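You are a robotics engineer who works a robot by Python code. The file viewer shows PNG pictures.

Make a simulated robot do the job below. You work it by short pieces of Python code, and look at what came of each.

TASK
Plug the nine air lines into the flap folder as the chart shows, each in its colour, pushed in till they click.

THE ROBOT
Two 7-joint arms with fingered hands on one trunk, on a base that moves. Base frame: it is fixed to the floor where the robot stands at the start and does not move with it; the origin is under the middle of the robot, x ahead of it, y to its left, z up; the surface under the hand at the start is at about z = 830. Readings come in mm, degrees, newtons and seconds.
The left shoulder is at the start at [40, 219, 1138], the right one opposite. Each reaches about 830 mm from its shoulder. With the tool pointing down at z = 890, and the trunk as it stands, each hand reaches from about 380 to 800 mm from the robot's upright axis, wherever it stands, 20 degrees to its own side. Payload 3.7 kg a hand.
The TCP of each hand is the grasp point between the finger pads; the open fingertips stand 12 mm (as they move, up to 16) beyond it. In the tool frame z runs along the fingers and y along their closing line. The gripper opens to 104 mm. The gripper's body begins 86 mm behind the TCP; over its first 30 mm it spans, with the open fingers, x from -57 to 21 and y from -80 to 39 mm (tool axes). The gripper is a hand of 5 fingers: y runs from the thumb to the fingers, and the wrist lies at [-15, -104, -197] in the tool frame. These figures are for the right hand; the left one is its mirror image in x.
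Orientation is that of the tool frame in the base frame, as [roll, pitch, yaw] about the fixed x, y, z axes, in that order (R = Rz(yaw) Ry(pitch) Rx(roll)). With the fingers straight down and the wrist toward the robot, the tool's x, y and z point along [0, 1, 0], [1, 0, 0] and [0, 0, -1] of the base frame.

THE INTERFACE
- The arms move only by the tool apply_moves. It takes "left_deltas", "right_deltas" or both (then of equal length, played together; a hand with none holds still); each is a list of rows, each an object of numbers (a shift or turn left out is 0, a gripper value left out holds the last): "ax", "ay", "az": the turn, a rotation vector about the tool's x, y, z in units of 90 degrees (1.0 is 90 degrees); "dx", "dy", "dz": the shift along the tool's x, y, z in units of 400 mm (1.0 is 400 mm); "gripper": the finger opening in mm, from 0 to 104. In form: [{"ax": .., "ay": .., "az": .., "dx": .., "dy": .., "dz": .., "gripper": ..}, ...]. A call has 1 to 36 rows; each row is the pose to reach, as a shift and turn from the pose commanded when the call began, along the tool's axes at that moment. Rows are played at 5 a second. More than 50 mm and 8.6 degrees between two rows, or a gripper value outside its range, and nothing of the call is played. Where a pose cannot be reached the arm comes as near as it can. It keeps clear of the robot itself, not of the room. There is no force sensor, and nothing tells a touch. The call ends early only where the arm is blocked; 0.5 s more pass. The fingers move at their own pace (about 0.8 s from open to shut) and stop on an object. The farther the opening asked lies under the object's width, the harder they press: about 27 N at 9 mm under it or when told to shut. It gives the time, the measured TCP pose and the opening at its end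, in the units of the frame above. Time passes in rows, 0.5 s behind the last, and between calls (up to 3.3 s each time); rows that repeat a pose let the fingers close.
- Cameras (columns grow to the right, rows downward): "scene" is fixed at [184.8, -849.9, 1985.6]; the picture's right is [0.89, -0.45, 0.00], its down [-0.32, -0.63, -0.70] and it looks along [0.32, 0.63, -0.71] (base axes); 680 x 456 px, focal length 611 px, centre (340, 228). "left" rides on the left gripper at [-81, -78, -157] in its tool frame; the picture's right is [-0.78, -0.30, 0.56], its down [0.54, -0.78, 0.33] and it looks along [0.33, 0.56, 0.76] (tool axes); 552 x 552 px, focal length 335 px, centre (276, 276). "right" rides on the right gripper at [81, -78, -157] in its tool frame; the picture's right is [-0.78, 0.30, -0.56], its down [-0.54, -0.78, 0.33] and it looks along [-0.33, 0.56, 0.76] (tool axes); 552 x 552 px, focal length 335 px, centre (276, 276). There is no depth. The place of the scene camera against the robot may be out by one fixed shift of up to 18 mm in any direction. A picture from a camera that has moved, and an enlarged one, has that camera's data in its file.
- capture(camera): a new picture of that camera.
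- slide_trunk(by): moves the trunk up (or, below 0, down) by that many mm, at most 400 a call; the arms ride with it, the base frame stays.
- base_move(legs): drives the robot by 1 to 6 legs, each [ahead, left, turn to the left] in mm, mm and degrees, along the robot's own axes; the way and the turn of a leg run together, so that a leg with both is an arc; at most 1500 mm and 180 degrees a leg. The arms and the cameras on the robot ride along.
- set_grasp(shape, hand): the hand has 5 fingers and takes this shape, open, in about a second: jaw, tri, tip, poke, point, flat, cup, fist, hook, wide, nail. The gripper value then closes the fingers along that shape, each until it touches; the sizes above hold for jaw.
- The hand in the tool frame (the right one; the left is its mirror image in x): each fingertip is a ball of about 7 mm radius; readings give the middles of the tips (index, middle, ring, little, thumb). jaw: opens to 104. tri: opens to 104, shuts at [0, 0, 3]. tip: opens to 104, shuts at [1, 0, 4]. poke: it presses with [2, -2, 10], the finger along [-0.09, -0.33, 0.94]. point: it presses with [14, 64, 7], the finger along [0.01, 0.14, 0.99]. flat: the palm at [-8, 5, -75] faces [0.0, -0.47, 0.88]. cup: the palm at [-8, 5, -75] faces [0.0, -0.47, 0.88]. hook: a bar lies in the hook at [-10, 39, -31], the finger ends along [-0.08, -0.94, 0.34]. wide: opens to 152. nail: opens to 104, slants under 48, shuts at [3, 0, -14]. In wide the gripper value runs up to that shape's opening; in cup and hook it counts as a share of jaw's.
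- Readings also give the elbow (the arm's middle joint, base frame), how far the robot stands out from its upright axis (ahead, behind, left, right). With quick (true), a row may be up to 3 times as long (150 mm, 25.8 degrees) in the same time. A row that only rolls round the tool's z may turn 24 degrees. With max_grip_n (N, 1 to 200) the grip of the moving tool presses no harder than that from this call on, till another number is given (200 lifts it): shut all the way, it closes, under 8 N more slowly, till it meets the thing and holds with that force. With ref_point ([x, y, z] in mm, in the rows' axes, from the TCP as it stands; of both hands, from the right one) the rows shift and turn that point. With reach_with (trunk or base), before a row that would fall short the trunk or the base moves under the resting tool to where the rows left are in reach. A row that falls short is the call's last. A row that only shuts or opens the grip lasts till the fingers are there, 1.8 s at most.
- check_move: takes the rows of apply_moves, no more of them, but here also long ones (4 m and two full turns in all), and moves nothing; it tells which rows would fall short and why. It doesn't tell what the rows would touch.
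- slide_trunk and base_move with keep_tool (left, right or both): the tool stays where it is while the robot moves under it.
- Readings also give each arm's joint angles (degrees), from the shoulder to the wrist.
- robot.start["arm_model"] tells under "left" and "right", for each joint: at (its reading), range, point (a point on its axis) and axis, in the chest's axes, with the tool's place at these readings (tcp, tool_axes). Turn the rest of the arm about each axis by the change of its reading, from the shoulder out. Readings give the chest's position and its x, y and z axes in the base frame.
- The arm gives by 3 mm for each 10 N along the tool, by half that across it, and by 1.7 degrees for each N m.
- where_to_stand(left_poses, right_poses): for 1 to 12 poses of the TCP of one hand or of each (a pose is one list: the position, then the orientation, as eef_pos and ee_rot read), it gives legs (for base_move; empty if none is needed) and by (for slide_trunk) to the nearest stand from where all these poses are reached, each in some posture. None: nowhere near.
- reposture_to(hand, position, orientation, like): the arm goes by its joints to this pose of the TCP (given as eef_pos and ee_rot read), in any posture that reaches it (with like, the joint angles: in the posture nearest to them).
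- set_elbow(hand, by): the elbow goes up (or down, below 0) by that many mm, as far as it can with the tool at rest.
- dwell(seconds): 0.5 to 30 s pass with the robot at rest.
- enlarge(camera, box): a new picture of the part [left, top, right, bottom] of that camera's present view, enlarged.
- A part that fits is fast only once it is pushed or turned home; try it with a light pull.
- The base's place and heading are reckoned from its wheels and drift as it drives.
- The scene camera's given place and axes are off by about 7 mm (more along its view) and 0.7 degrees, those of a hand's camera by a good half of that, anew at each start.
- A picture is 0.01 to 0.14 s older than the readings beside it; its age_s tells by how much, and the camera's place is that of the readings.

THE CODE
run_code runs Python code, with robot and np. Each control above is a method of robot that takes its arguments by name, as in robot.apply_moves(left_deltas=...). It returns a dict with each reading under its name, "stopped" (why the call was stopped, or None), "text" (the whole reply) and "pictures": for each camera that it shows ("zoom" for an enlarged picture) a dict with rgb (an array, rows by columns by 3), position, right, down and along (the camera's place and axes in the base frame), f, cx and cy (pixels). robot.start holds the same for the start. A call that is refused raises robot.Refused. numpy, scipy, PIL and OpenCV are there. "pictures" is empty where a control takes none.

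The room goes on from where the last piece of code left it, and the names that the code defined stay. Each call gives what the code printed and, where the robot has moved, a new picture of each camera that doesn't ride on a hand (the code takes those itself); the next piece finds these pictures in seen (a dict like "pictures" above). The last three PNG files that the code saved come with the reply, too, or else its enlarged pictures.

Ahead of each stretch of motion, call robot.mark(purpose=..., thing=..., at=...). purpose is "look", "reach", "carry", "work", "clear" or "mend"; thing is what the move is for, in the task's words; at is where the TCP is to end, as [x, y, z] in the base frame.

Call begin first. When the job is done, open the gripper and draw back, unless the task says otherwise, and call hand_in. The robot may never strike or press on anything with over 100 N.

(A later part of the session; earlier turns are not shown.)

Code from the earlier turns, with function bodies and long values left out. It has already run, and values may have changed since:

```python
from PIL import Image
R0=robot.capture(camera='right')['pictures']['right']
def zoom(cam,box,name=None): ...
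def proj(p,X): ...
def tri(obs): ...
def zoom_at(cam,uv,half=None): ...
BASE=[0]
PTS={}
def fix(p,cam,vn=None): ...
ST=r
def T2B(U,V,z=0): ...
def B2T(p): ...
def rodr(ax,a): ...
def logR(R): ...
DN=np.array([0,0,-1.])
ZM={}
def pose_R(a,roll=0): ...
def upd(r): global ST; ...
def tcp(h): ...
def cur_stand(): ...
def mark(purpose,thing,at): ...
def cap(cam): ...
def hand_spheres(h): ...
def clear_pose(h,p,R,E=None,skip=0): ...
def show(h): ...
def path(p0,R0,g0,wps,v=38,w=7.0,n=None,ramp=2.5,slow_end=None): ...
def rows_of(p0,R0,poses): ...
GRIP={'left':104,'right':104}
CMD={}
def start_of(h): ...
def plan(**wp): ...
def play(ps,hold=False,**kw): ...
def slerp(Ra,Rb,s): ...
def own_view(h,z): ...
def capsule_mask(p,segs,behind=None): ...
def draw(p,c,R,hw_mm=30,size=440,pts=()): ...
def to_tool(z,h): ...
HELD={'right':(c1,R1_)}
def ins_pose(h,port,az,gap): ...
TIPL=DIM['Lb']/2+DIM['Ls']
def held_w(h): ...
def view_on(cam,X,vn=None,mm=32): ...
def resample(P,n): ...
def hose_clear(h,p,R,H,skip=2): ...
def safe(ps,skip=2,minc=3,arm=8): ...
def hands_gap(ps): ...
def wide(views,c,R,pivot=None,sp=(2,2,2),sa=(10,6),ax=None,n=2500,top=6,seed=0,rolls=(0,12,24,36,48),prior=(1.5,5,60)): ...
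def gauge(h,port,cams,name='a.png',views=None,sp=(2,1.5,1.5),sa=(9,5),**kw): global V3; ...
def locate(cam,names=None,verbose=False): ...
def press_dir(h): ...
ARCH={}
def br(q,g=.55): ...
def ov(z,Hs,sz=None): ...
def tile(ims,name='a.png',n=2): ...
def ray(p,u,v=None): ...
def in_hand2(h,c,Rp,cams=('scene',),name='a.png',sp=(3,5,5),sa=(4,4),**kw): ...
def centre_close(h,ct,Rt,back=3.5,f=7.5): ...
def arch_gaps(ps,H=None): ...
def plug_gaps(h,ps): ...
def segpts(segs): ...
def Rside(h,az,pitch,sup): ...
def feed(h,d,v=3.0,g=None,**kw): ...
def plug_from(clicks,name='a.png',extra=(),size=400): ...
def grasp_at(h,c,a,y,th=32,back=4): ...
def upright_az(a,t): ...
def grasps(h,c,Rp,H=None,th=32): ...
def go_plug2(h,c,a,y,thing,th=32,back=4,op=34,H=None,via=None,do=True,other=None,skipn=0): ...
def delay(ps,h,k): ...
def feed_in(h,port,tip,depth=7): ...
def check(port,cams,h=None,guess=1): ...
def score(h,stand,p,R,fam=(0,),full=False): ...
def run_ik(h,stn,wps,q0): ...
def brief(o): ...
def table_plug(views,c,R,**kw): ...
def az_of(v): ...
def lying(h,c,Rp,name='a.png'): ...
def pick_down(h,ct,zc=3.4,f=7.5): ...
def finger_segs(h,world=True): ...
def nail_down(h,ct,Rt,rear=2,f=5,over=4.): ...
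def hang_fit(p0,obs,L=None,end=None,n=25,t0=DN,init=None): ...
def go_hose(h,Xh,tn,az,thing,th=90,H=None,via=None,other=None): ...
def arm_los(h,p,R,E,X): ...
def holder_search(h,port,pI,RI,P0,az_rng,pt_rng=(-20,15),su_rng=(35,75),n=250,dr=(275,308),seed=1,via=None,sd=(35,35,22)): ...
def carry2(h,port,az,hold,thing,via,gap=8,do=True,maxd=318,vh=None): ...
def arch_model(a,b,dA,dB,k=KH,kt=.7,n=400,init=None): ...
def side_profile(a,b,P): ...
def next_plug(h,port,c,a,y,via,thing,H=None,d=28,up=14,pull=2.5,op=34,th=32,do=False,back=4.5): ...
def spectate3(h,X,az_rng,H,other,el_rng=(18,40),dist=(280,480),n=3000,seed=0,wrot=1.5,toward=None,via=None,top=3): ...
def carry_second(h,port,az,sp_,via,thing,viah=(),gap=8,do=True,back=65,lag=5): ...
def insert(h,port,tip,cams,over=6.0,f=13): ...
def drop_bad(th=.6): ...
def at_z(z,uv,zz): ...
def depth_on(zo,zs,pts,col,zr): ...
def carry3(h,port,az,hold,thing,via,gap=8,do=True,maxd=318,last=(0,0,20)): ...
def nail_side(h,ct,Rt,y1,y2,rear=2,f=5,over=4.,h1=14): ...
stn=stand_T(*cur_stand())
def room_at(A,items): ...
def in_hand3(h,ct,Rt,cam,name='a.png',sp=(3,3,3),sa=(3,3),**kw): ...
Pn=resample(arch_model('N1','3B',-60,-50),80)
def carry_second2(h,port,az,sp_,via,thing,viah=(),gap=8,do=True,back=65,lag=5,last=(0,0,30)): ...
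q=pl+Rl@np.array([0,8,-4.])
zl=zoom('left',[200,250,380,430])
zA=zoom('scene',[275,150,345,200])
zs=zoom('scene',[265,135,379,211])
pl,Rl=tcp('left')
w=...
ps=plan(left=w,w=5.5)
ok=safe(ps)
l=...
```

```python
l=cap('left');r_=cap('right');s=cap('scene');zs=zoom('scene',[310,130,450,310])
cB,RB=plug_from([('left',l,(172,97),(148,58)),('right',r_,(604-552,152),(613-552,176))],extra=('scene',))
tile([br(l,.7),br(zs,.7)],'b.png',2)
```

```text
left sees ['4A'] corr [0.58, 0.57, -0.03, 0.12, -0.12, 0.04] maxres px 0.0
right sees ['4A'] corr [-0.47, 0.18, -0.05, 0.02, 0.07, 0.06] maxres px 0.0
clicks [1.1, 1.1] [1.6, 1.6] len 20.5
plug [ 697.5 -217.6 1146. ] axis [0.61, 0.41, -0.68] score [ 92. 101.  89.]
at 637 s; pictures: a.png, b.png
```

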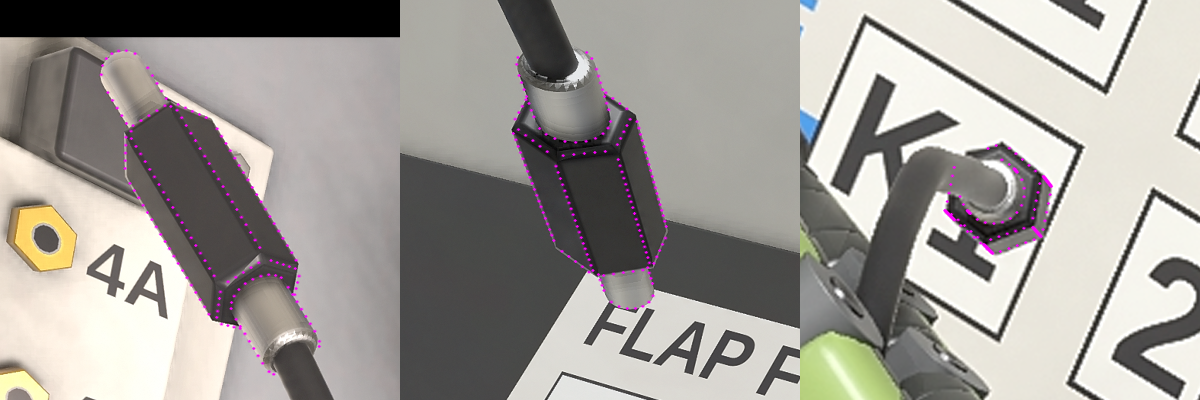

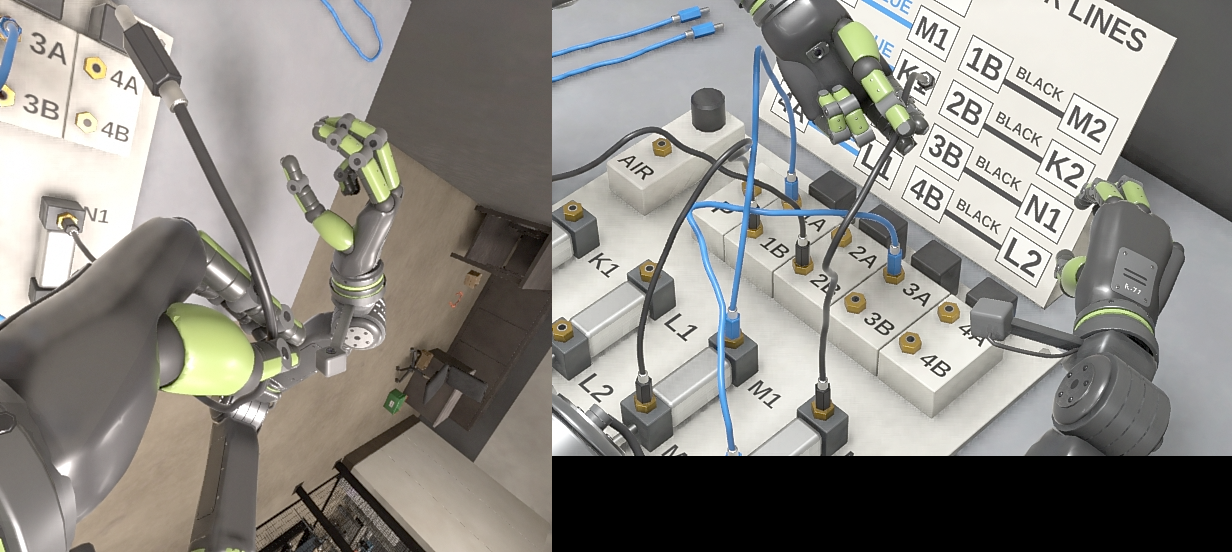

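```python
pl,Rl=tcp('left');pin=pl+Rl@np.array([0,-2,-4.]);lf=fix(l,'left');zsf=fix(dict(zs,base=BASE[0]),'scene');col=cB-RB[:,0]*23
Hl=hang_fit(PTS['N1']+[0,0,36],[(zsf,[(270,378),(272,330),(275,298),(281,278),(274,258),(290,222),(315,185),(338,145)]),(lf,[(78,240),(92,258)]),(lf,[(198,398),(215,408),(235,400),(252,385)])],L=340,end=pin,n=19,init=np.array([PTS['N1']+[0,0,36],T2B(530,-265,1030),T2B(490,-305,1120),pin]))
H2=hang_fit(pin,[(lf,[(271,335),(268,300),(250,255),(220,190),(185,120)]),(fix(r_,'right'),[(3,35),(25,90),(48,140)])],L=135,end=col,n=9,init=np.array([pin,(pin+col)/2+[0,0,20],col]))
H=np.vstack([resample(Hl,60),resample(H2,25)]);tile([ov(lf,[H]),ov(zsf,[H])],'a.png',2)
ys=grasps('right',cB,RB,resample(Hl,60))
k0=min(ys,key=lambda k:abs(upright_az(RB[:,0],grasp_at('right',cB,RB[:,0],ys[k])[2])-125))
for roll in (-15,-8,0,8,15,25):
    y=rodr(RB[:,0],-np.radians(roll))@ys[k0];p,R,t=grasp_at('right',cB,RB[:,0],y,34);print(k0,roll,upright_az(RB[:,0],t),hose_clear('right',p,R,resample(Hl,60),0),hands_gap({'right':[(p,R)]}),int(score('right',stn,p,R)),B2T(p+R@[81,-78,-157]).round())
```

```text
cost 40 [[533, -258, 925], [526, -265, 963], [519, -273, 1000], [511, -281, 1037], [505, -289, 1075], [499, -299, 1112], [490, -302, 1150], [511, -305, 1181], [545, -300, 1198], [581, -291, 1209]]
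cost 17 [[588, -286, 1209], [615, -267, 1212], [641, -245, 1209], [666, -229, 1193], [684, -227, 1164]]
0 az -180 reach 35 hands 27 hose (70, 19) room 215 {}
1 az 120 reach 46 hands 9 hose (14, 19) room 210 {}
2 az 60 reach 22 hands -8 hose (-56, 18) room 171 {}
3 az 0 reach 15 hands -36 hose (46, 15) room 196 {}
4 az -60 reach 19 hands -45 hose (60, 4) room 210 {}
5 az -120 reach 25 hands -3 hose (81, 4) room 214 {}
1 -15 105 (3, 19) 3 39 [ 539. -320. 1210.]
1 -8 112 (10, 19) 7 43 [ 545. -328. 1211.]
1 0 120 (19, 19) 12 48 [ 552. -337. 1212.]
1 8 128 (28, 19) 17 52 [ 560. -344. 1214.]
1 15 135 (36, 19) 22 54 [ 567. -350. 1217.]
1 25 145 (47, 19) 29 51 [ 578. -357. 1223.]
at 637 s; pictures: a.png
```

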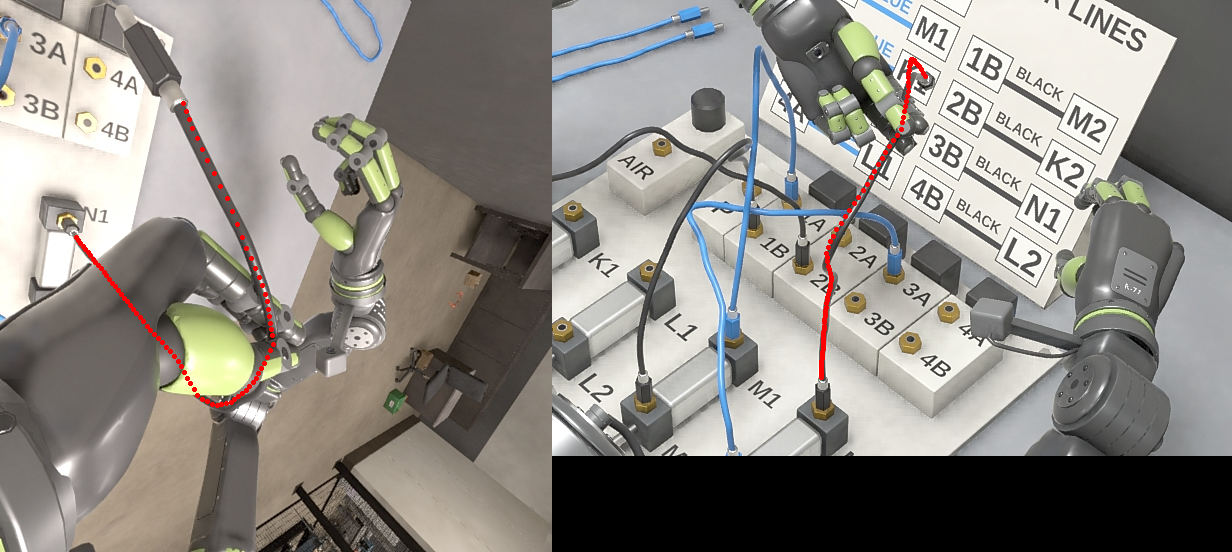

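```python
y=rodr(RB[:,0],-np.radians(15))@ys[1];pr_,Rr_=tcp('right');pg,Rg,t=grasp_at('right',cB,RB[:,0],y,36,4.5);print(B2T(pg-t*45))
p,R,ps=go_plug2('right',cB,RB[:,0],y,'black line 3B-N1, plug for 3B',th=36,back=4.5,H=H,via=[(T2B(738,-310,1125),slerp(Rr_,Rg,.8),34,26)],do=False)
print([hands_gap({'right':[a]}) for a in ps['right']])
if hands_gap(ps)>15:
    mark('mend','black line 3B-N1, plug for 3B',p);play(ps);p,R=tcp('right');ct,Rt=in_hand3('right',R.T@(cB-p),R.T@RB,'left')
```

```text
[ 724.  -255.1 1157.5]
right 12 rows {'table': 245, 'board': 212, 'chart': 195, 'wall': 283, 'plugs': 217} arm 113 q [ 47.  21. -13.  85.  95. -67. -30.] elbow [ 399. -477. 1036.] margin 43 max j2 32
hands 25 {} [105, 108, 111, 110, 93, 76, 53, 40, 30, 21, 14, 12]
[125, 121, 116, 110, 105, 94, 71, 54, 40, 31, 26, 25]
right t 640.1 tcp [ 692.6 -220.9 1150.6] gap 33.0 q [ 46.  21. -12.  86.  95. -67. -31.] elbow [ 393.7 -473.9 1037.1] chest z 1227.6
   err [-1.8  1.  -0.4] [-0.1 -0.3 -0.1]
own [-3.2 -0.5  5.2] [97.] other [-5.1 -2.1  6. ] [38.] -> [-3.3 -0.4  5.4] theta 36.2 ay -0.2 | back 3.8 off-axis 1.3 side -0.4
at 640 s; pictures: scene, a.png
```

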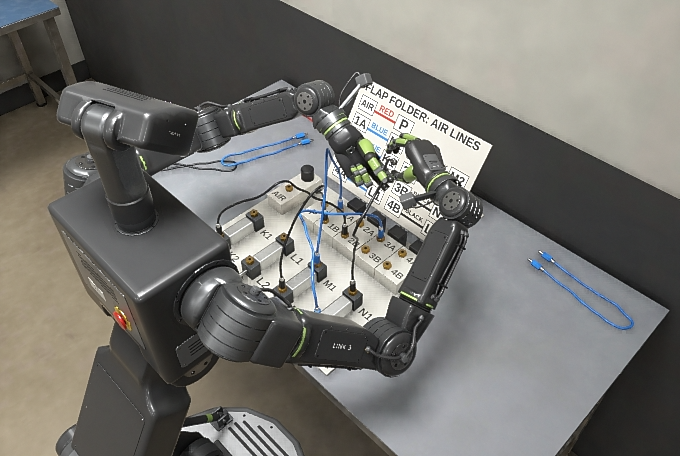

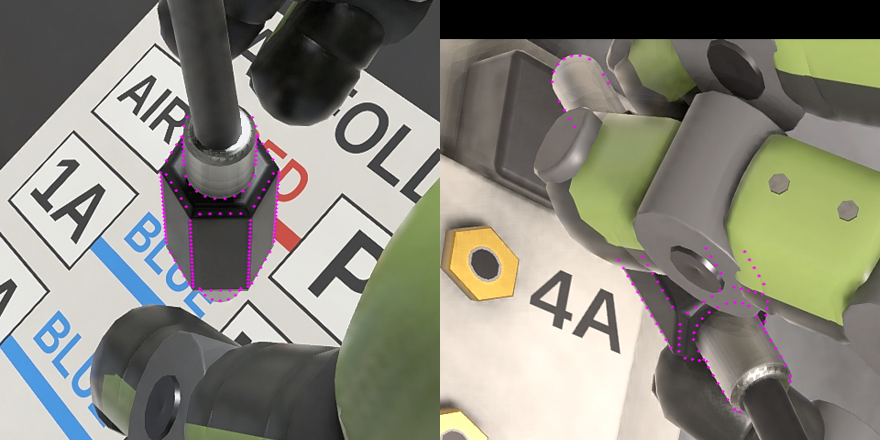

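```python
c,Rp=centre_close('right',ct,Rt,back=4.3)
p,R=tcp('right');ct,Rt=in_hand3('right',R.T@(c-p),R.T@Rp,'scene',sp=(2,2,2),sa=(7,5),ax=np.array([0,1.,0]),rolls=(0,-15,15,30));HELD['right']=(ct,Rt)
def open_spheres(h,g):
    sg=1 if h=='right' else -1;a=g/2+7
    return np.array([[9*sg,a,3,7.5],[-9*sg,a,3,7.5],[9*sg,a+13,-15,9],[-9*sg,a+13,-15,9],[9*sg,42+g*.2,-38,10],[-9*sg,42+g*.2,-38,10],[0,-a-1,2,8],[0,-a-14,-20,9.5],[0,-42-g*.2,-50,13]])
def open_gap(h,poses,other):
    o_='left' if h=='right' else 'right';S=hand_spheres(o_);Y=S[:,:3]@other[1].T+other[0];m=[]
    for p,R,g in poses:
        T=np.vstack([open_spheres(h,g),hand_spheres(h)[7:]]);X=T[:,:3]@R.T+p;m.append(int((np.linalg.norm(X[:,None]-Y[None],axis=2)-T[:,3,None]-S[None,:,3]).min()))
    return m
def tip_off(h,ang=42,g=58,drop=14,back=70):
    """open, tip the fingers down about the hose so it slides off them, draw back"""
    q0,Q0=tcp(h);ax=Q0[:,0]*(1 if (rodr(Q0[:,0],.3)@Q0[:,2])[2]<Q0[2,2] else -1);Q1=rodr(ax,np.radians(ang*.55))@Q0;Q2=rodr(ax,np.radians(ang))@Q0;zh=Q0[:,2]*[1,1,0];zh/=np.linalg.norm(zh)
    w=[(q0+[0,0,-drop*.6]-zh*6,Q1,g,12),(q0+[0,0,-drop]-zh*24,Q2,g,12),(q0+[0,0,-drop+8]-zh*back,Q2,g,18)]
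    return [(q0,Q0,24)]+path(q0,Q0,30,w,ramp=1.5)
pH=tip_off('left');print(open_gap('left',pH,tcp('right')));ps={'left':pH};ok=safe(ps);print(arch_gaps(ps))
```

```text
right t 641.8 tcp [ 692.5 -221.2 1151.1] gap 6.3 q [ 46.  21. -12.  86.  95. -67. -31.] elbow [ 393.7 -473.9 1037.1] chest z 1227.6
[8.7, 5.7, 4.0] [-8.7, 9.5, 4.1] [0.3, -15.1, 3.0]
own [-2.4  0.9  4.9] [57.] other [-5.3  0.4  5.9] [70.] -> [-2.5  0.9  5.1] theta 28.5 ay 12.9 | back 3.1 off-axis 1.3 side 0.9
[26, 26, 26, 27, 28, 29, 33, 36, 39, 46, 44, 43]
left 12 rows {'table': 336, 'board': 282, 'chart': 325, 'wall': 372, 'plugs': 236} arm 182 q [ 97.  18. -70.  97.  81. -87. 147.] elbow [ 473.  151. 1274.] margin 21 max j2 17
{}
at 642 s; pictures: scene, a.png
```

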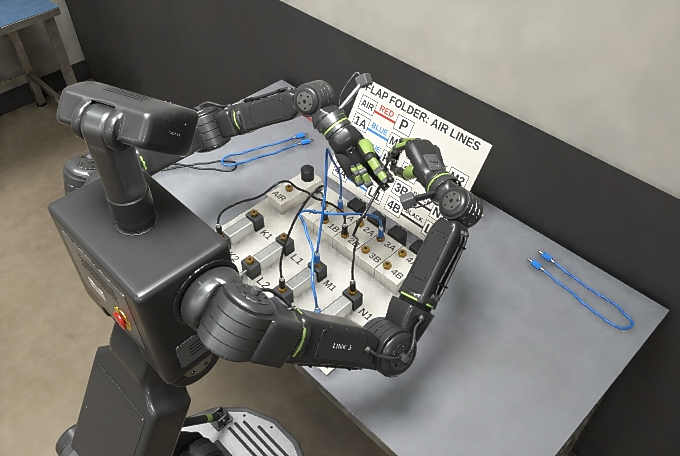

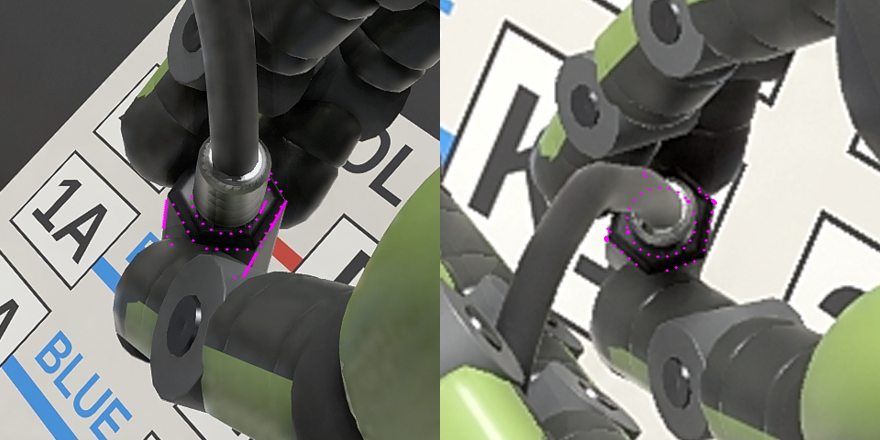

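```python
mark('clear','hose of the black line 3B-N1',pH[-1][0]);play(ps);print(ST['right_fingertips'])
l=cap('left');r_=cap('right');zs=zoom('scene',[320,120,460,260]);tile([br(l,.7),br(r_,.7),br(zs,.7)],'a.png',3)
```

```text
left t 645.4 tcp [ 607.8 -225.5 1203.9] gap 55.9 q [ 98.  18. -70.  97.  82. -87. 147.] elbow [ 471.7  155.1 1272.5] chest z 1222.0
   err [-1.2  0.4  0.4] [ 0.  -0.  -0.4]
[[8.6, 5.9, 3.2], [-8.3, 9.2, 3.6], [-24.6, -4.6, -66.4], [-37.2, -6.5, -70.7], [1.0, -13.2, 2.9]]
at 646 s; pictures: scene, a.png
```

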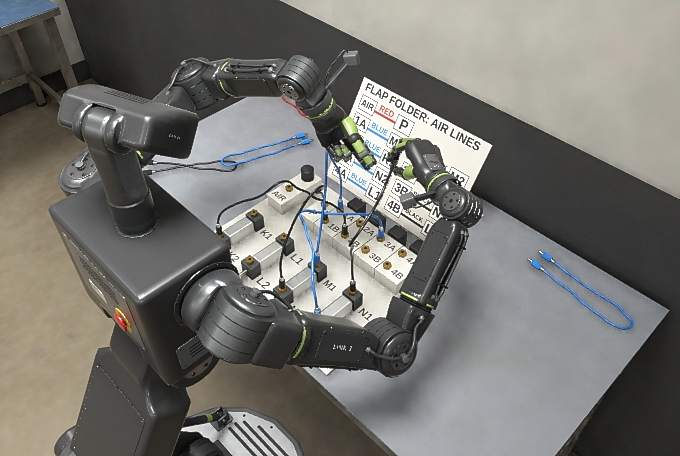

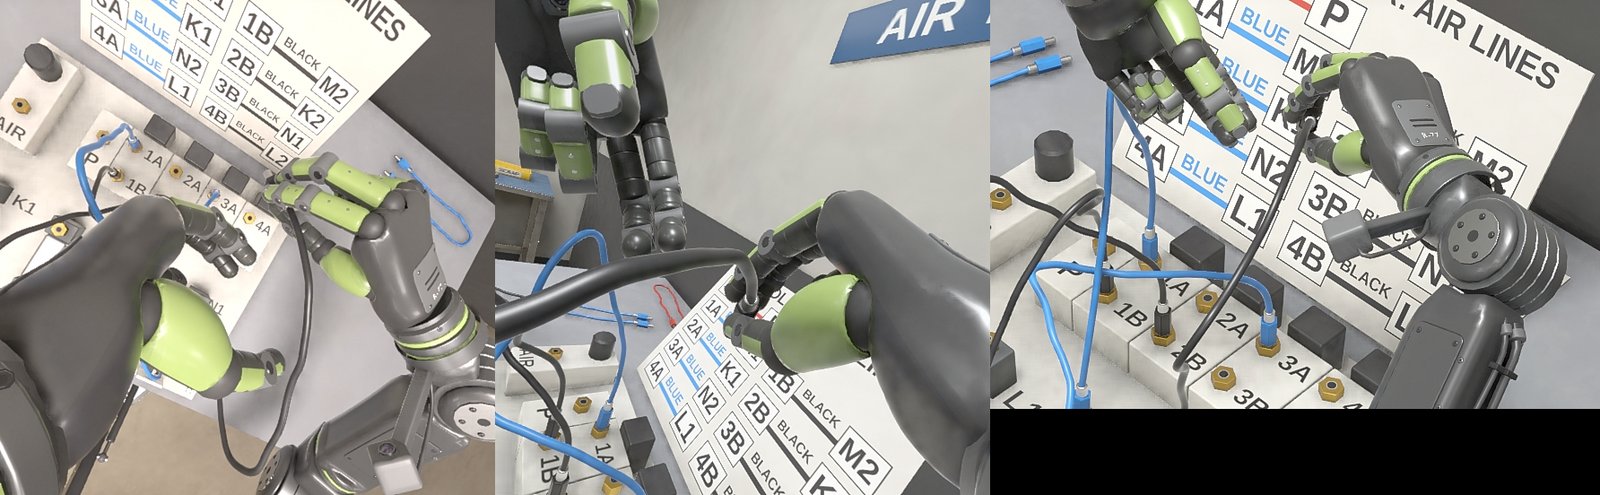

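```python
ct,Rt=in_hand3('right',*HELD['right'],'scene',sp=(2,2,2),sa=(7,6),ax=np.array([0,1.,0]),rolls=(0,-15,15,30));HELD['right']=(ct,Rt)
for az in (85,95,105,115):
    p,R=ins_pose('right','3B',az,-5);o=run_ik('right',stn,[(T2B(660,-260,1010),R),(p,R)],ST['right_joint angles']);E=T2B(*o[-1][4]);w=p+R@ZM['right']['wt'];F=np.array([E+(w-E)*k for k in np.linspace(0,1,10)])
    print(az,'wrist',B2T(w).round(),'cam',B2T(p+R@[81,-78,-157]).round(),'own hose',hose_clear('right',p,R,Pn[:55],0),{k:hose_clear('right',p,R,A_,0) for k,A_ in ARCH.items() if hose_clear('right',p,R,A_,0)[0]<15},clear_pose('right',p,R,skip=2),brief(o))
pI,RI=ins_pose('right','3B',95,8);X=PTS['3B']+[0,0,6];Hs=np.vstack(list(ARCH.values())+[Pn])
sp_=spectate3('left',X,(60,190),Hs,(pI,RI),el_rng=(25,55),dist=(280,560),top=5,n=6000)
```

```text
own [-5.1  1.6  4.4] [63.] other [-5.2 -0.5  0.7] [68.] -> [-4.6  1.2  3.5] theta 29.1 ay 20.2 | back 2.8 off-axis 3.8 side 1.2
85 wrist [ 557. -249. 1101.] cam [ 642. -185. 1102.] own hose (-35, 18) {} {'table': 82, 'board': 29, 'chart': 146, 'wall': 370, 'plugs': 18} [27,9,E1010] [17,11,E972]
95 wrist [ 569. -265. 1101.] cam [ 642. -186. 1102.] own hose (-22, 18) {} {'table': 82, 'board': 29, 'chart': 141, 'wall': 365, 'plugs': 12} [28,14,E1024] [21,16,E984]
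105 wrist [ 583. -278. 1101.] cam [ 642. -188. 1102.] own hose (-8, 18) {'3A': (8, 3)} {'table': 82, 'board': 29, 'chart': 138, 'wall': 360, 'plugs': 6} [29,18,E1038] [24,20,E996]
115 wrist [ 600. -289. 1101.] cam [ 642. -190. 1102.] own hose (-10, 20) {'3A': (0, 3)} {'table': 82, 'board': 29, 'chart': 135, 'wall': 357, 'plugs': -1} [30,21,E1051] [26,23,E1008]
spectator [ 677.  -79. 1208.] uv [173. 136.] az,el,dist (65, 52, 474) turn 56 [33,27,E1149] los 267
spectator [ 687.  -61. 1187.] uv [191. 107.] az,el,dist (63, 45, 452) turn 65 [32,25,E1139] los 262
spectator [ 588.  -28. 1139.] uv [323.  64.] az,el,dist (79, 41, 415) turn 66 [47,26,E1114] los 243
spectator [ 657.  -87. 1234.] uv [134. 136.] az,el,dist (90, 54, 490) turn 61 [48,8,E1153] los 258
spectator [ 712.  -99. 1228.] uv [89. 76.] az,el,dist (67, 50, 457) turn 69 [33,26,E1122] los 265
at 653 s; pictures: a.png
```

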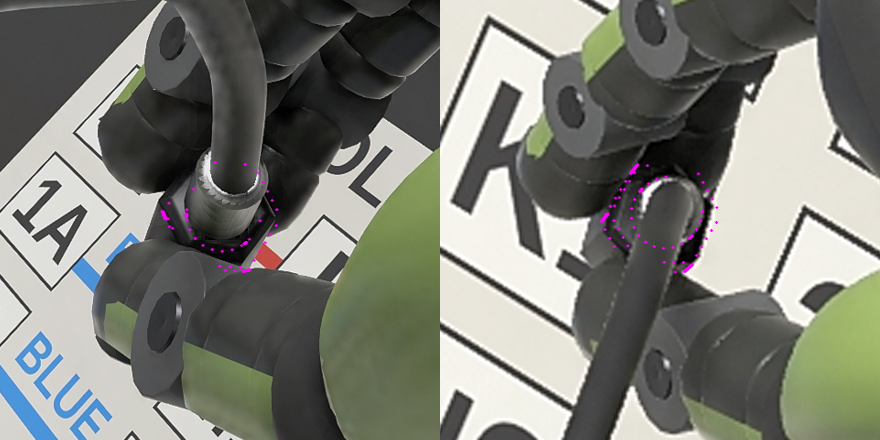

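```python
c,Rp=held_w('right');vn=locate('left');v=view_on('left',c,vn,mm=40);p,R=tcp('right')
ct,Rt=in_hand2('right',c,Rp,cams=('scene','left'),sp=(2.5,2.5,2.5),sa=(6,6),rolls=(0,15,30,45),name='b.png')
tile([br(v,.55),br(own_view('right',zoom_at('right',proj(own_view('right',R0),ct),60)),.55)],'a.png',2)
```

```text
in hand [-6.1  3.2 -0.7] theta 29.8 ay 20.8 | pinch is back 0.9 off-axis 7.2 side 3.2 score [54. 16. 10.] off [[0.0, 0.0, 0.0], [-0.7, -0.4, -0.5], [0.2, -0.0, -0.1]]
    {'index': [-2.6, -14.7, 2.7], 'middle': [6.7, -0.3, 6.0], 'thumb': [-6.3, -8.0, -16.4]}
at 665 s; pictures: b.png, a.png
```

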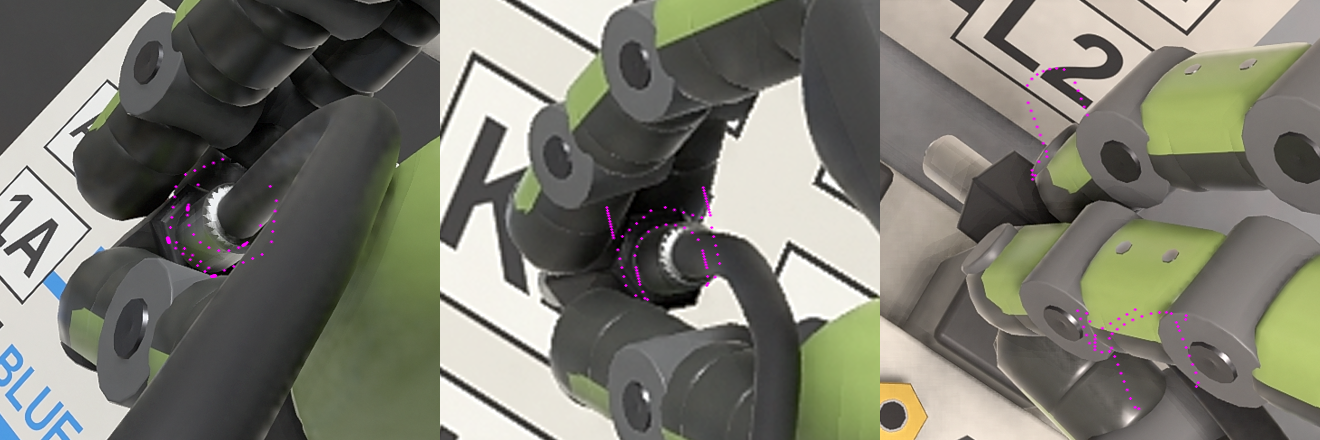

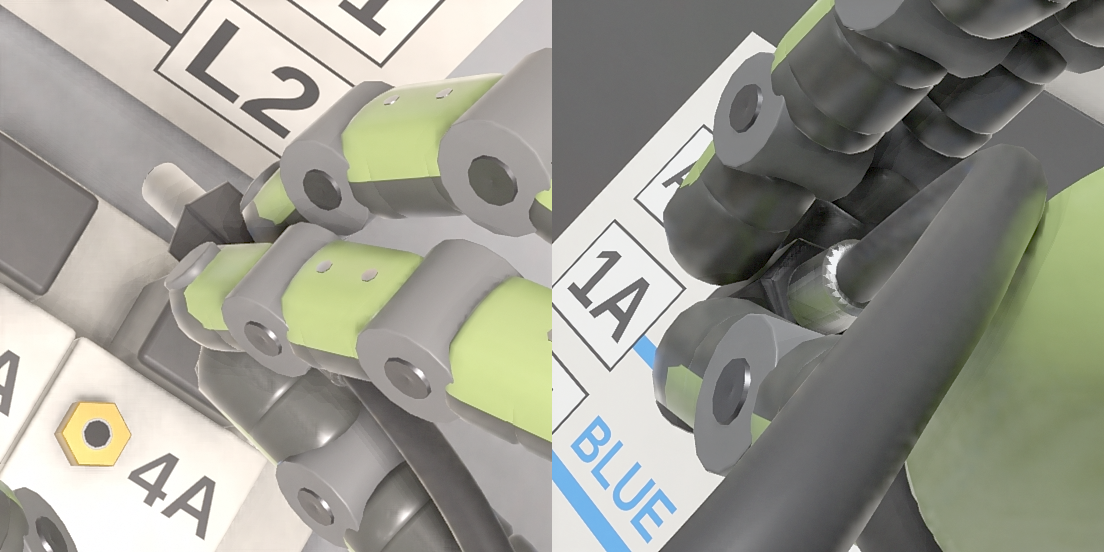

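```python
p,R=tcp('right');c=p+R@np.array([-3,0,4.])
zo=own_view('right',zoom_at('right',proj(own_view('right',R0),np.array([-3,0,4.])),60));zo['slack']=.15;vs=[zo]
for cam in ('scene','left'):
    z=to_tool(view_on(cam,c),'right');z['slack']=1.3;vs.append(z)
for z in vs: z['mask']=capsule_mask(z,finger_segs('right',False),np.array([-3,0,4.]))
out=[]
for th,ay in ((15,5),(0,5),(-12,5),(5,18)):
    a=np.array([-np.sin(np.radians(th)),np.radians(ay),np.cos(np.radians(th))]);a/=np.linalg.norm(a);y=np.array([0,1.,0])-a*a[1];y/=np.linalg.norm(y)
    f=wide(vs,np.array([-2,0,6.]),np.c_[a,y,np.cross(a,y)],sp=(3,3,3),sa=(7,7),rolls=(0,15,30,45),n=2400,top=3)[0];out.append(f);a=f[1][:,0];print(f[0].round(1),np.degrees(np.arctan2(-a[0],a[2])).round(1),np.degrees(np.arcsin(a[1])).round(1),np.round(f[2]))
f=max(out,key=lambda f:sum(f[2]));tile([draw(z,f[0]+o,f[1]) for z,o in zip(vs,f[3])],'a.png',3);HELD['right']=f[:2]
```

```text
[-5.8 -0.8  7.7] 8.8 3.5 [24. 26. 32.]
[-7.2 -1.9  9.6] 11.4 -2.0 [24. 26. 33.]
[-5.  -0.2  7.2] 5.7 6.9 [16. 21. 31.]
[-6.4 -0.7  8.2] 9.1 1.3 [24. 22. 26.]
at 669 s; pictures: a.png
```

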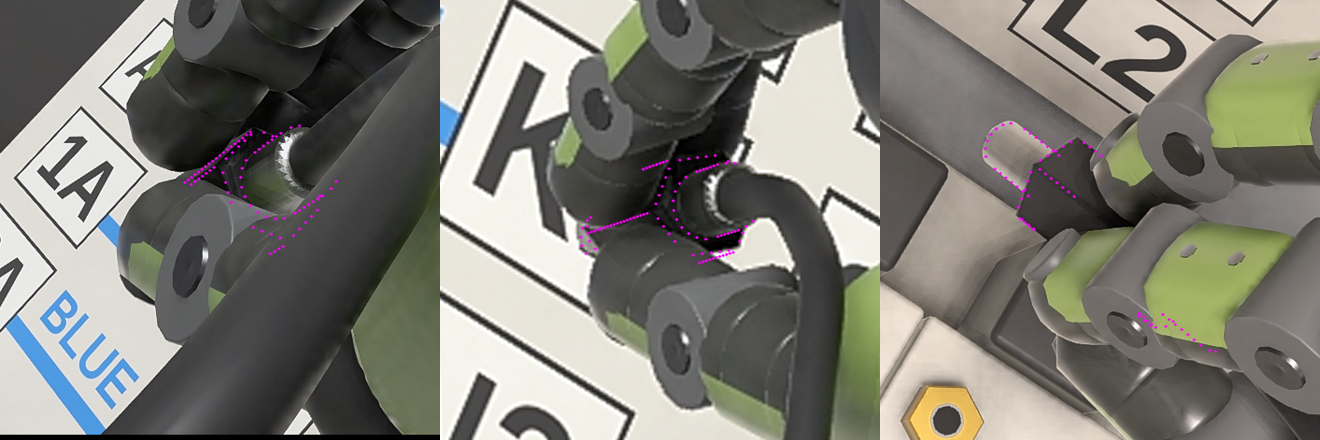

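```python
c_,R_=HELD['right'];HELD['right']=(np.array([-5.8,-1,8.5]),R_)
AZ=100;pI,RI=ins_pose('right','3B',AZ,10)
sp_=spectate3('left',X,(72,100),Hs,(pI,RI),el_rng=(30,48),dist=(300,520),top=2,n=5000)
p0,R0_=tcp('right');q0,Q0=tcp('left')
pR=path(p0,R0_,0,[(T2B(700,-255,1050),slerp(R0_,RI,.55),0,24),(T2B(668,-240,958),RI,0,24),(pI+T2B(2,-16,6),RI,0,18),(pI,RI,0,12)])
pL=path(q0,Q0,58,[(T2B(595,-120,1235),slerp(Q0,sp_[1],.35),45,26),(T2B(588,-35,1200),slerp(Q0,sp_[1],.8),40,26),(*sp_,40,16)])
ps=delay({'left':pL,'right':pR},'right',1);ok=safe(ps);print(hands_gap(ps),arch_gaps(ps),plug_gaps('right',ps))
if ok and hands_gap(ps)>20 and min([v[0] for k,v in arch_gaps(ps).items() if k[0]=='l']+[99])>15:
    mark('carry','black line 3B-N1, plug for 3B',pI);play(ps);print(ST['right_fingertips'])
    l=cap('left');r_=cap('right');tile([br(l,.8),br(r_,.8)],'b.png',2)
    tip,Rp=gauge('right','3B',('left','right'),sp=(2.5,3,3),sa=(12,8))
```

```text
spectator [ 612.  -28. 1169.] uv [262. 161.] az,el,dist (84, 47, 479) turn 49 [53,26,E1144] los 267
spectator [ 602.  -12. 1078.] uv [218. 138.] az,el,dist (79, 33, 400) turn 68 [45,25,E1062] los 215
left 17 rows {'table': 291, 'board': 235, 'chart': 292, 'wall': 358, 'plugs': 194} arm 254 q [ 63.  54. -48.  97. 122. -71. 119.] elbow [ 351.  321. 1146.] margin 25 max j2 56
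right 17 rows {'table': 115, 'board': 62, 'chart': 167, 'wall': 320, 'plugs': 25} arm 116 q [ 40.  20. -40. 100.  34. -77.  30.] elbow [ 374. -461.  998.] margin 37 max j2 29
53 {'r:3A': (-2, 3), 'r:1B': (2, 19)} {'3A': 53, '2B': 72, '1B': 144, '1A': 124}
left t 677.5 tcp [ 612.8  -27.8 1165.7] gap 40.2 q [ 64.  54. -49.  98. 122. -70. 120.] elbow [ 349.1  321.6 1150.5] chest z 1221.4
   err [ 0.5 -0.2 -2.9] [0.  0.2 0.2]
right t 677.5 tcp [ 652.7 -182.7  929.3] gap 3.4 q [ 40.  20. -40. 100.  35. -77.  30.] elbow [ 369.6 -461.2 1003.4] chest z 1221.4
   err [1.1 1.2 0.5] [-0.   0.1  0.1]
[[8.3, 4.3, 3.4], [-8.6, 9.7, 4.7], [-24.5, -5.5, -60.7], [-36.4, -7.0, -67.2], [1.6, -12.1, 3.7]]
right sees ['4B'] corr [0.79, 0.82, 0.2, 0.08, -0.09, 0.07] maxres px 0.0
tip-port (U,V,z) [8.49, -1.79, 16.48] tilt [ 7.  -3.3] score [19. 36.] in hand [-7.4  2.6  2.5] theta 17.0 ay 3.6
   others [([8.2, -1.8, 16.6], 54), ([1.1, 0.1, 7.3], 53), ([9.6, -0.7, 15.1], 41)]
at 678 s; pictures: scene, b.png, a.png
```

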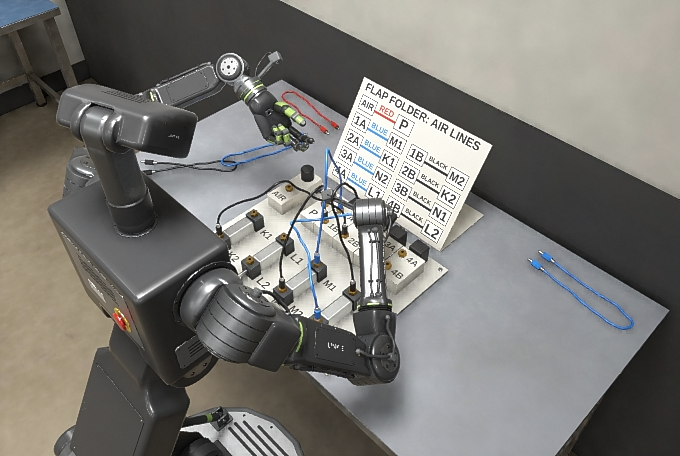

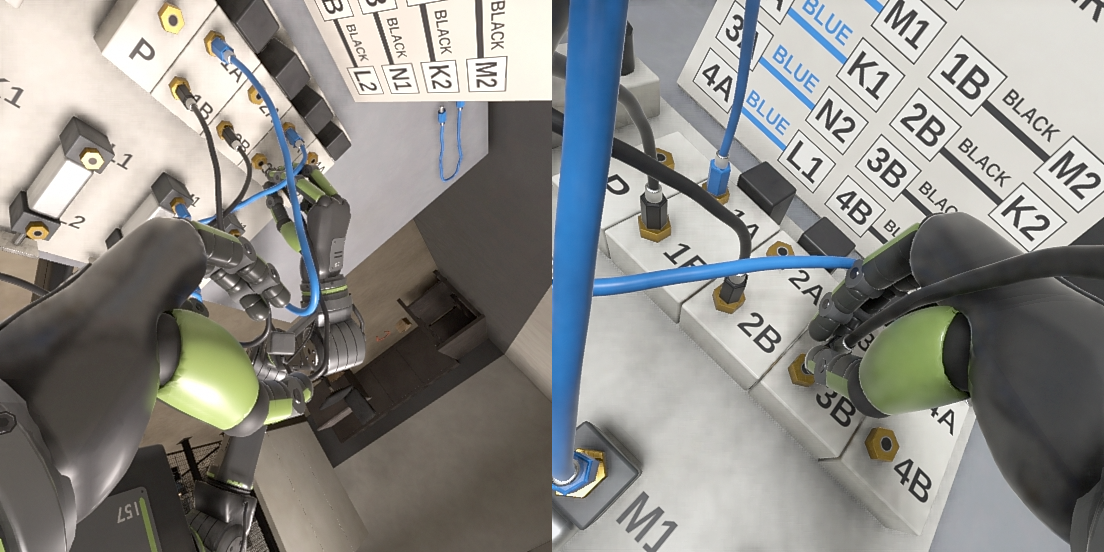

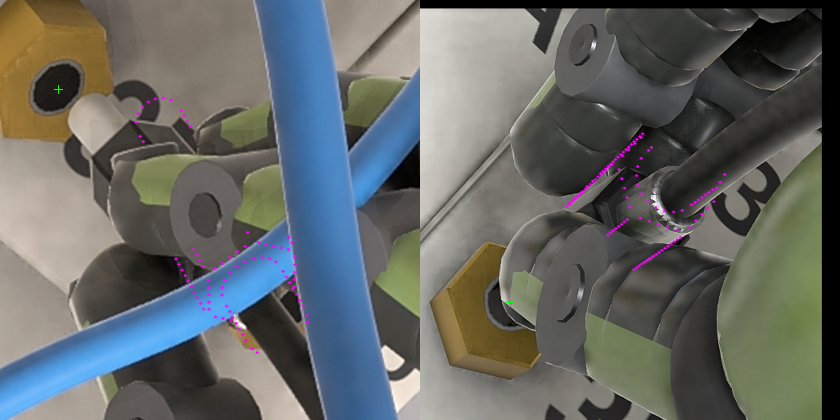

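```python
c,Rp=held_w('right');cc=PTS['3B']+[0,0,34];V3=[view_on('left',cc,locate('left')),view_on('right',cc,locate('right'),mm=30)]
a=br(V3[0],.55).crop((130,130,430,430)).resize((750,750),Image.BICUBIC);b=br(V3[1],.55).resize((750,750),Image.BICUBIC);tile([a,b],'a.png',2);print(proj(V3[0],PTS['3B']),proj(V3[1],PTS['3B']))
```

```text
left sees ['P', 'L2'] corr [0.38, 0.85, 0.01, 0.13, -0.02, 0.09] maxres px 0.0
right sees ['4B'] corr [0.79, 0.82, 0.2, 0.08, -0.09, 0.07] maxres px 0.0
[204.4 191.3] [164.5 352.3]
at 678 s; pictures: a.png
```

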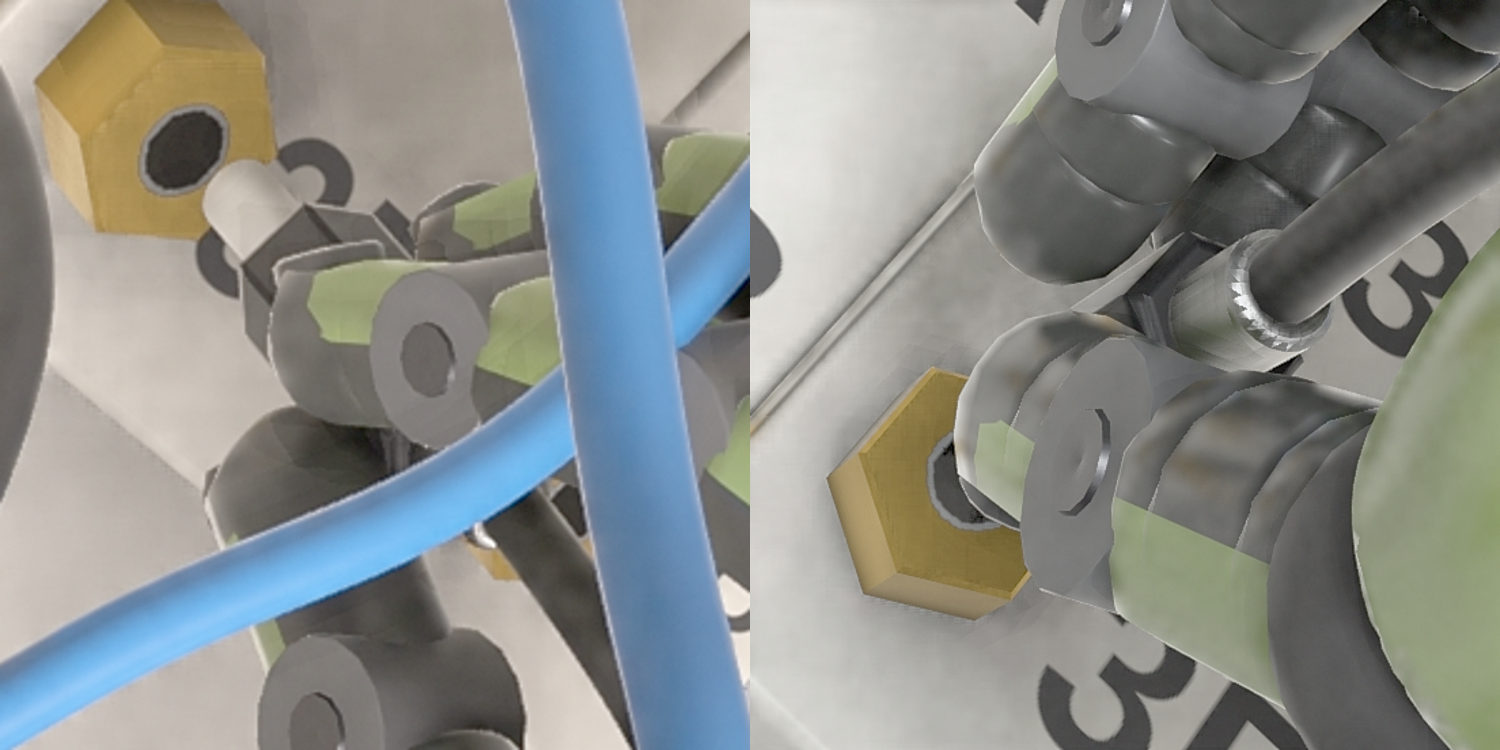

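```python
def by_clicks(h,port,collar,tipv,near=None):
    C,e=tri(collar);o,d=ray(*tipv);d/=np.linalg.norm(d);b=(C-o)@d;s_=np.sqrt(50**2-(np.linalg.norm(C-o)**2-b*b));T_=min([o+d*(b+s_),o+d*(b-s_)],key=lambda t:t[2]);a=(T_-C)/50;c,Rp=held_w(h)
    print('collar',B2T(C-PTS[port]),e,'tip',B2T(T_-PTS[port]),'tilt',np.degrees(B2T(a)[:2]));ax=np.cross(Rp[:,0],a);Rn=rodr(ax/np.linalg.norm(ax),np.arcsin(np.linalg.norm(ax)))@Rp;p,R=tcp(h);HELD[h]=(R.T@(T_-a*TIPL-p),R.T@Rn);print(HELD[h][0])
by_clicks('right','3B',[(V3[0],331,333),(V3[1],388.6,214)],(V3[0],224.4,206))
tip,Rp=gauge('right','3B',None,views=V3,sp=(1,.7,.7),sa=(2,2),prior=(1.5,3,60))
```

```text
collar [ 1.5 -1.8 56.6] [0.2, 0.2] tip [ 1.2 -1.3  6.6] tilt [-0.3  0.5]
[-9.3 -1.8 11.8]
tip-port (U,V,z) [1.15, -0.31, 7.88] tilt [-1.1  0.1] score [27. 19.] in hand [-8.  -1.  10.8] theta 11.1 ay -2.9
   others [([1.1, -0.2, 7.4], 44), ([1.2, -0.3, 7.8], 39), ([1.0, -0.0, 7.3], 36)]
at 678 s; pictures: a.png
```

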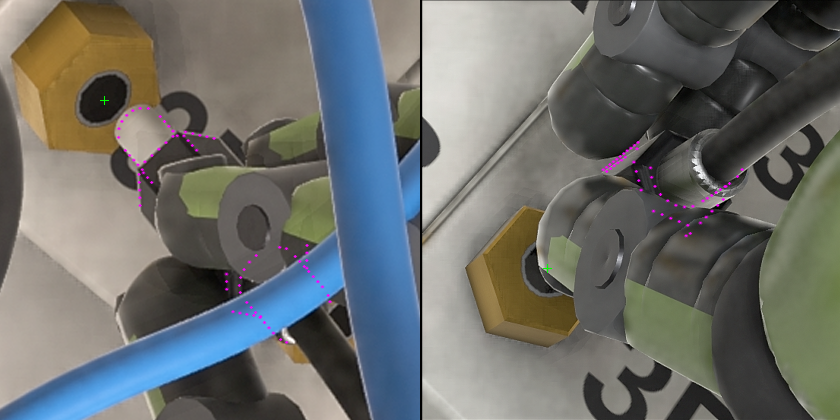

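```python
CMD.pop('right',None);p,R=tcp('right');mark('work','black line 3B-N1, plug into 3B',p-[0,0,21])
CMD['right']=(ps['right'][-1][0],ps['right'][-1][1])
feed_in('right','3B',PTS['3B']+T2B(1.15,-.7,7.3),depth=7.5)
cc=PTS['3B']+[0,0,25];V3=[view_on('left',cc,locate('left')),view_on('right',cc,locate('right'),mm=30)]
tip,Rp=gauge('right','3B',None,views=V3,sp=(2,.7,.7),sa=(2,2),prior=(1.5,3,60),rolls=(0,-10,10))
```

```text
tcp [ 652.1 -181.4  916.5] lag [1.6 1.8 2.5] tips [7.8, 3.3, 2.4] [-8.6, 9.7, 4.7] [1.9, -11.9, 2.8]
right sees ['4B'] corr [0.21, 0.25, 0.05, 0.02, -0.02, 0.02] maxres px 0.0
tip-port (U,V,z) [-0.11, 0.56, -2.86] tilt [-2.6 -0.4] score [28.  8.] in hand [-7.7 -1.   8.7] theta 11.0 ay -5.0
   others [([0.3, 1.6, -2.0], 36), ([0.3, 2.7, -1.4], 35)]
at 679 s; pictures: scene, a.png
```

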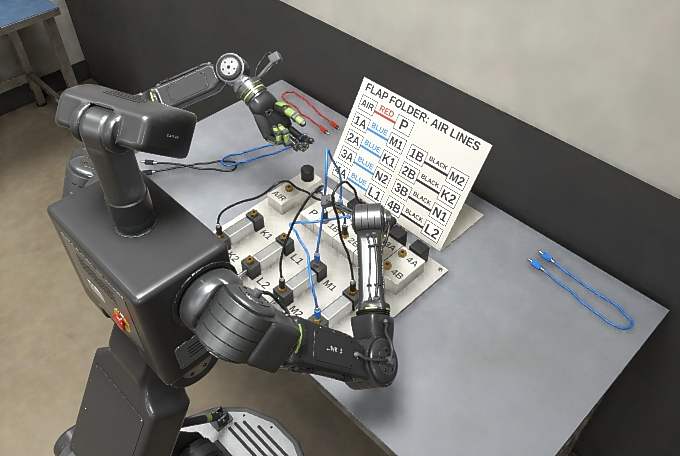

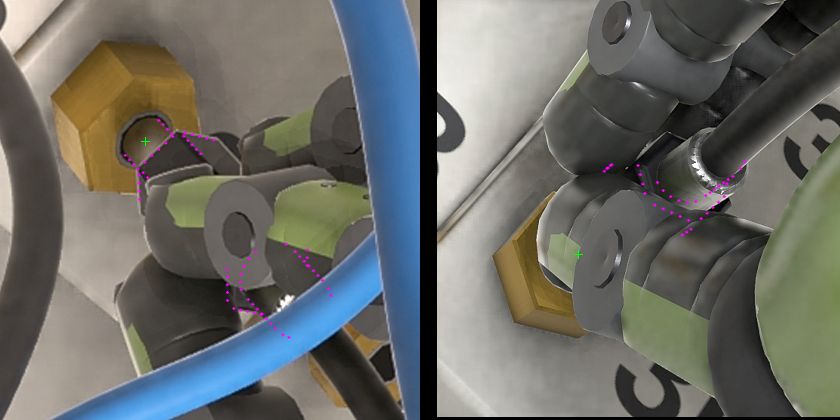

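```python
feed('right',T2B(-1.5,-.3,-7.5),v=3);g=check('3B',('left','right'),'right',guess=5)
```

```text
tcp [ 650.9 -181.7  909.7] lag [1.9 1.8 3.2] rot [ 0.3 -0.4  0.1] tips [7.5, 3.1, 1.8] [-9.3, 10.8, 4.6] [2.8, -8.8, 3.0]
right sees ['4B'] corr [0.19, -0.13, 0.17, -0.02, -0.03, -0.0] maxres px 0.0
3B gap 4.7 tilt [-1.2 -0.8] score [21. 17.] [np.float64(5.1), np.float64(4.9)]
at 681 s; pictures: scene, a.png
```

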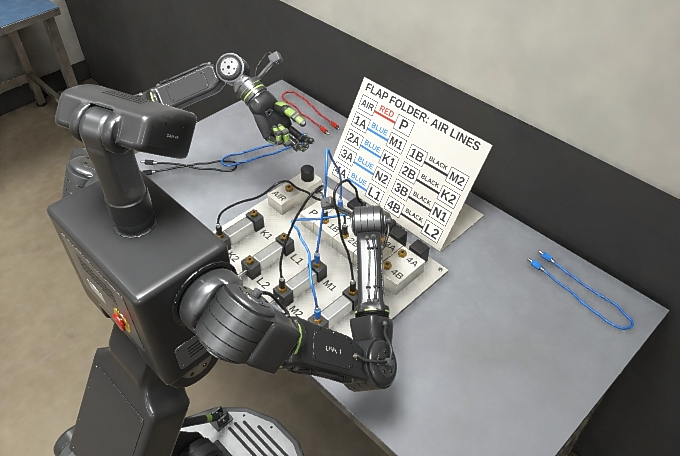

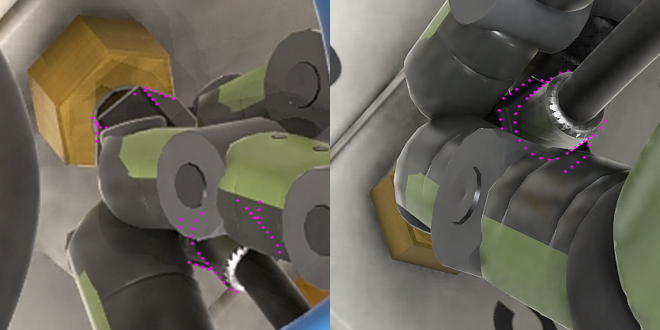

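```python
p,R=tcp('right');c=PTS['3B']+[0,0,13+4.8];ct=R.T@(c-p);print('in hand now',ct.round(1));q=c-R@np.array([-1.2,0,7.3]);print(B2T(q-p))
p0,R0_=start_of('right');mark('mend','black line 3B-N1, plug into 3B',q)
rows=[(p,R,0),(p,R,20),((p+q)/2,R,20),(q,R,20),(q,R,0)];upd(robot.apply_moves(right_deltas=rows_of(p0,R0_,rows),max_grip_n=7.5));CMD['right']=(q,R);GRIP['right']=0;show('right');print(ST['right_fingertips'],B2T(tcp('right')[0]-q))
g=check('3B',('left','right'),'right',guess=5)
```

```text
in hand now [-8.1 -1.2  8.1]
[ 1.2 -6.6 -2.3]
right t 683.5 tcp [ 654.  -188.2  907. ] gap 5.2 q [ 37.  21. -40.  99.  33. -73.  29.] elbow [ 361.1 -464.5  995.3] chest z 1222.9
[[8.8, 7.2, 4.2], [-8.1, 6.8, 4.0], [-25.4, -7.1, -55.1], [-36.2, -7.7, -62.1], [-0.7, -17.2, 2.6]] [ 1.8  0.1 -0.4]
right sees ['2A', '4B'] corr [-0.81, 0.65, -0.1, 0.1, 0.08, -0.0] maxres px 0.0
3B gap 4.57 tilt [3.6 0.7] score [44. 40.] [np.float64(4.7), np.float64(4.7)]
at 684 s; pictures: scene, a.png
```

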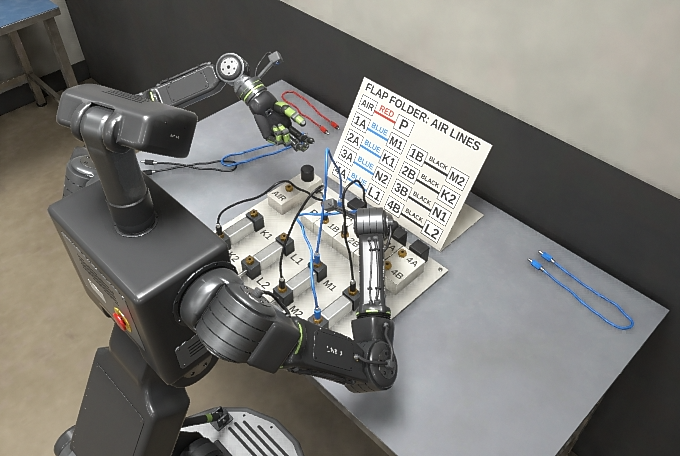

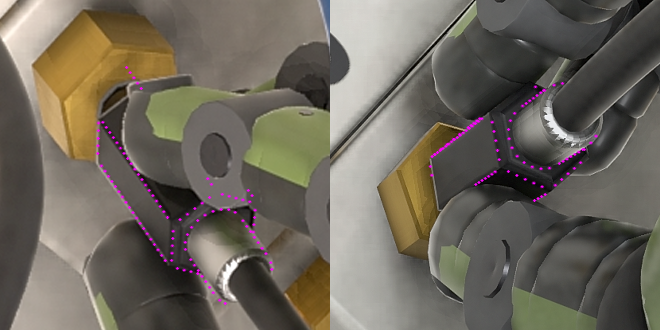

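```python
p,R=tcp('right');c=PTS['3B']+[0,0,17.6];HELD['right']=(R.T@(c-p),R.T@pose_R(DN));CMD['right']=(CMD['right'][0]+T2B(2.6,.3,0),CMD['right'][1])
def press2(h,port,depth,p0,over=6.3,f=13,v=3.4):
    p,R=start_of(h);d,k=press_dir(h);s=cur_stand();r=PTS[port]-T2B(s[0],s[1]);r[2]=0;r/=np.linalg.norm(r);D=DN*(14-depth)+d*over-r*.12*over;n=int(np.ceil(-D[2]/v));print('D',B2T(D))
    poses=[(p,R,0)]+[(p+D*(i+1)/n,R,0) for i in range(n)];upd(robot.apply_moves(**{h+'_deltas':rows_of(p0,R,poses)},max_grip_n=f));CMD[h]=poses[-1][:2];a,b=tcp(h);T=ST[h+'_fingertips'];print('tcp',B2T(a),'lag',B2T(a-CMD[h][0]),'tips',T[0],T[1],T[4])
mark('work','black line 3B-N1, plug into 3B',p-[0,0,5]);press2('right','3B',9.4,q,over=7.5);g=check('3B',('left','right'),'right',guess=1)
```

```text
D [ -1.    0.8 -12.1]
tcp [ 655.4 -186.2  901.4] lag [1.7 0.9 6.1] tips [10.7, 3.9, 5.2] [-9.4, 4.2, 4.1] [-0.3, -15.5, 3.2]
right sees ['4B'] corr [-0.03, 0.2, -0.08, 0.02, 0.01, 0.01] maxres px 0.0
3B gap 0.05 tilt [ 0.5 -1.5] score [27. 37.] [np.float64(0.8), np.float64(-0.7)]
at 685 s; pictures: scene, a.png
```

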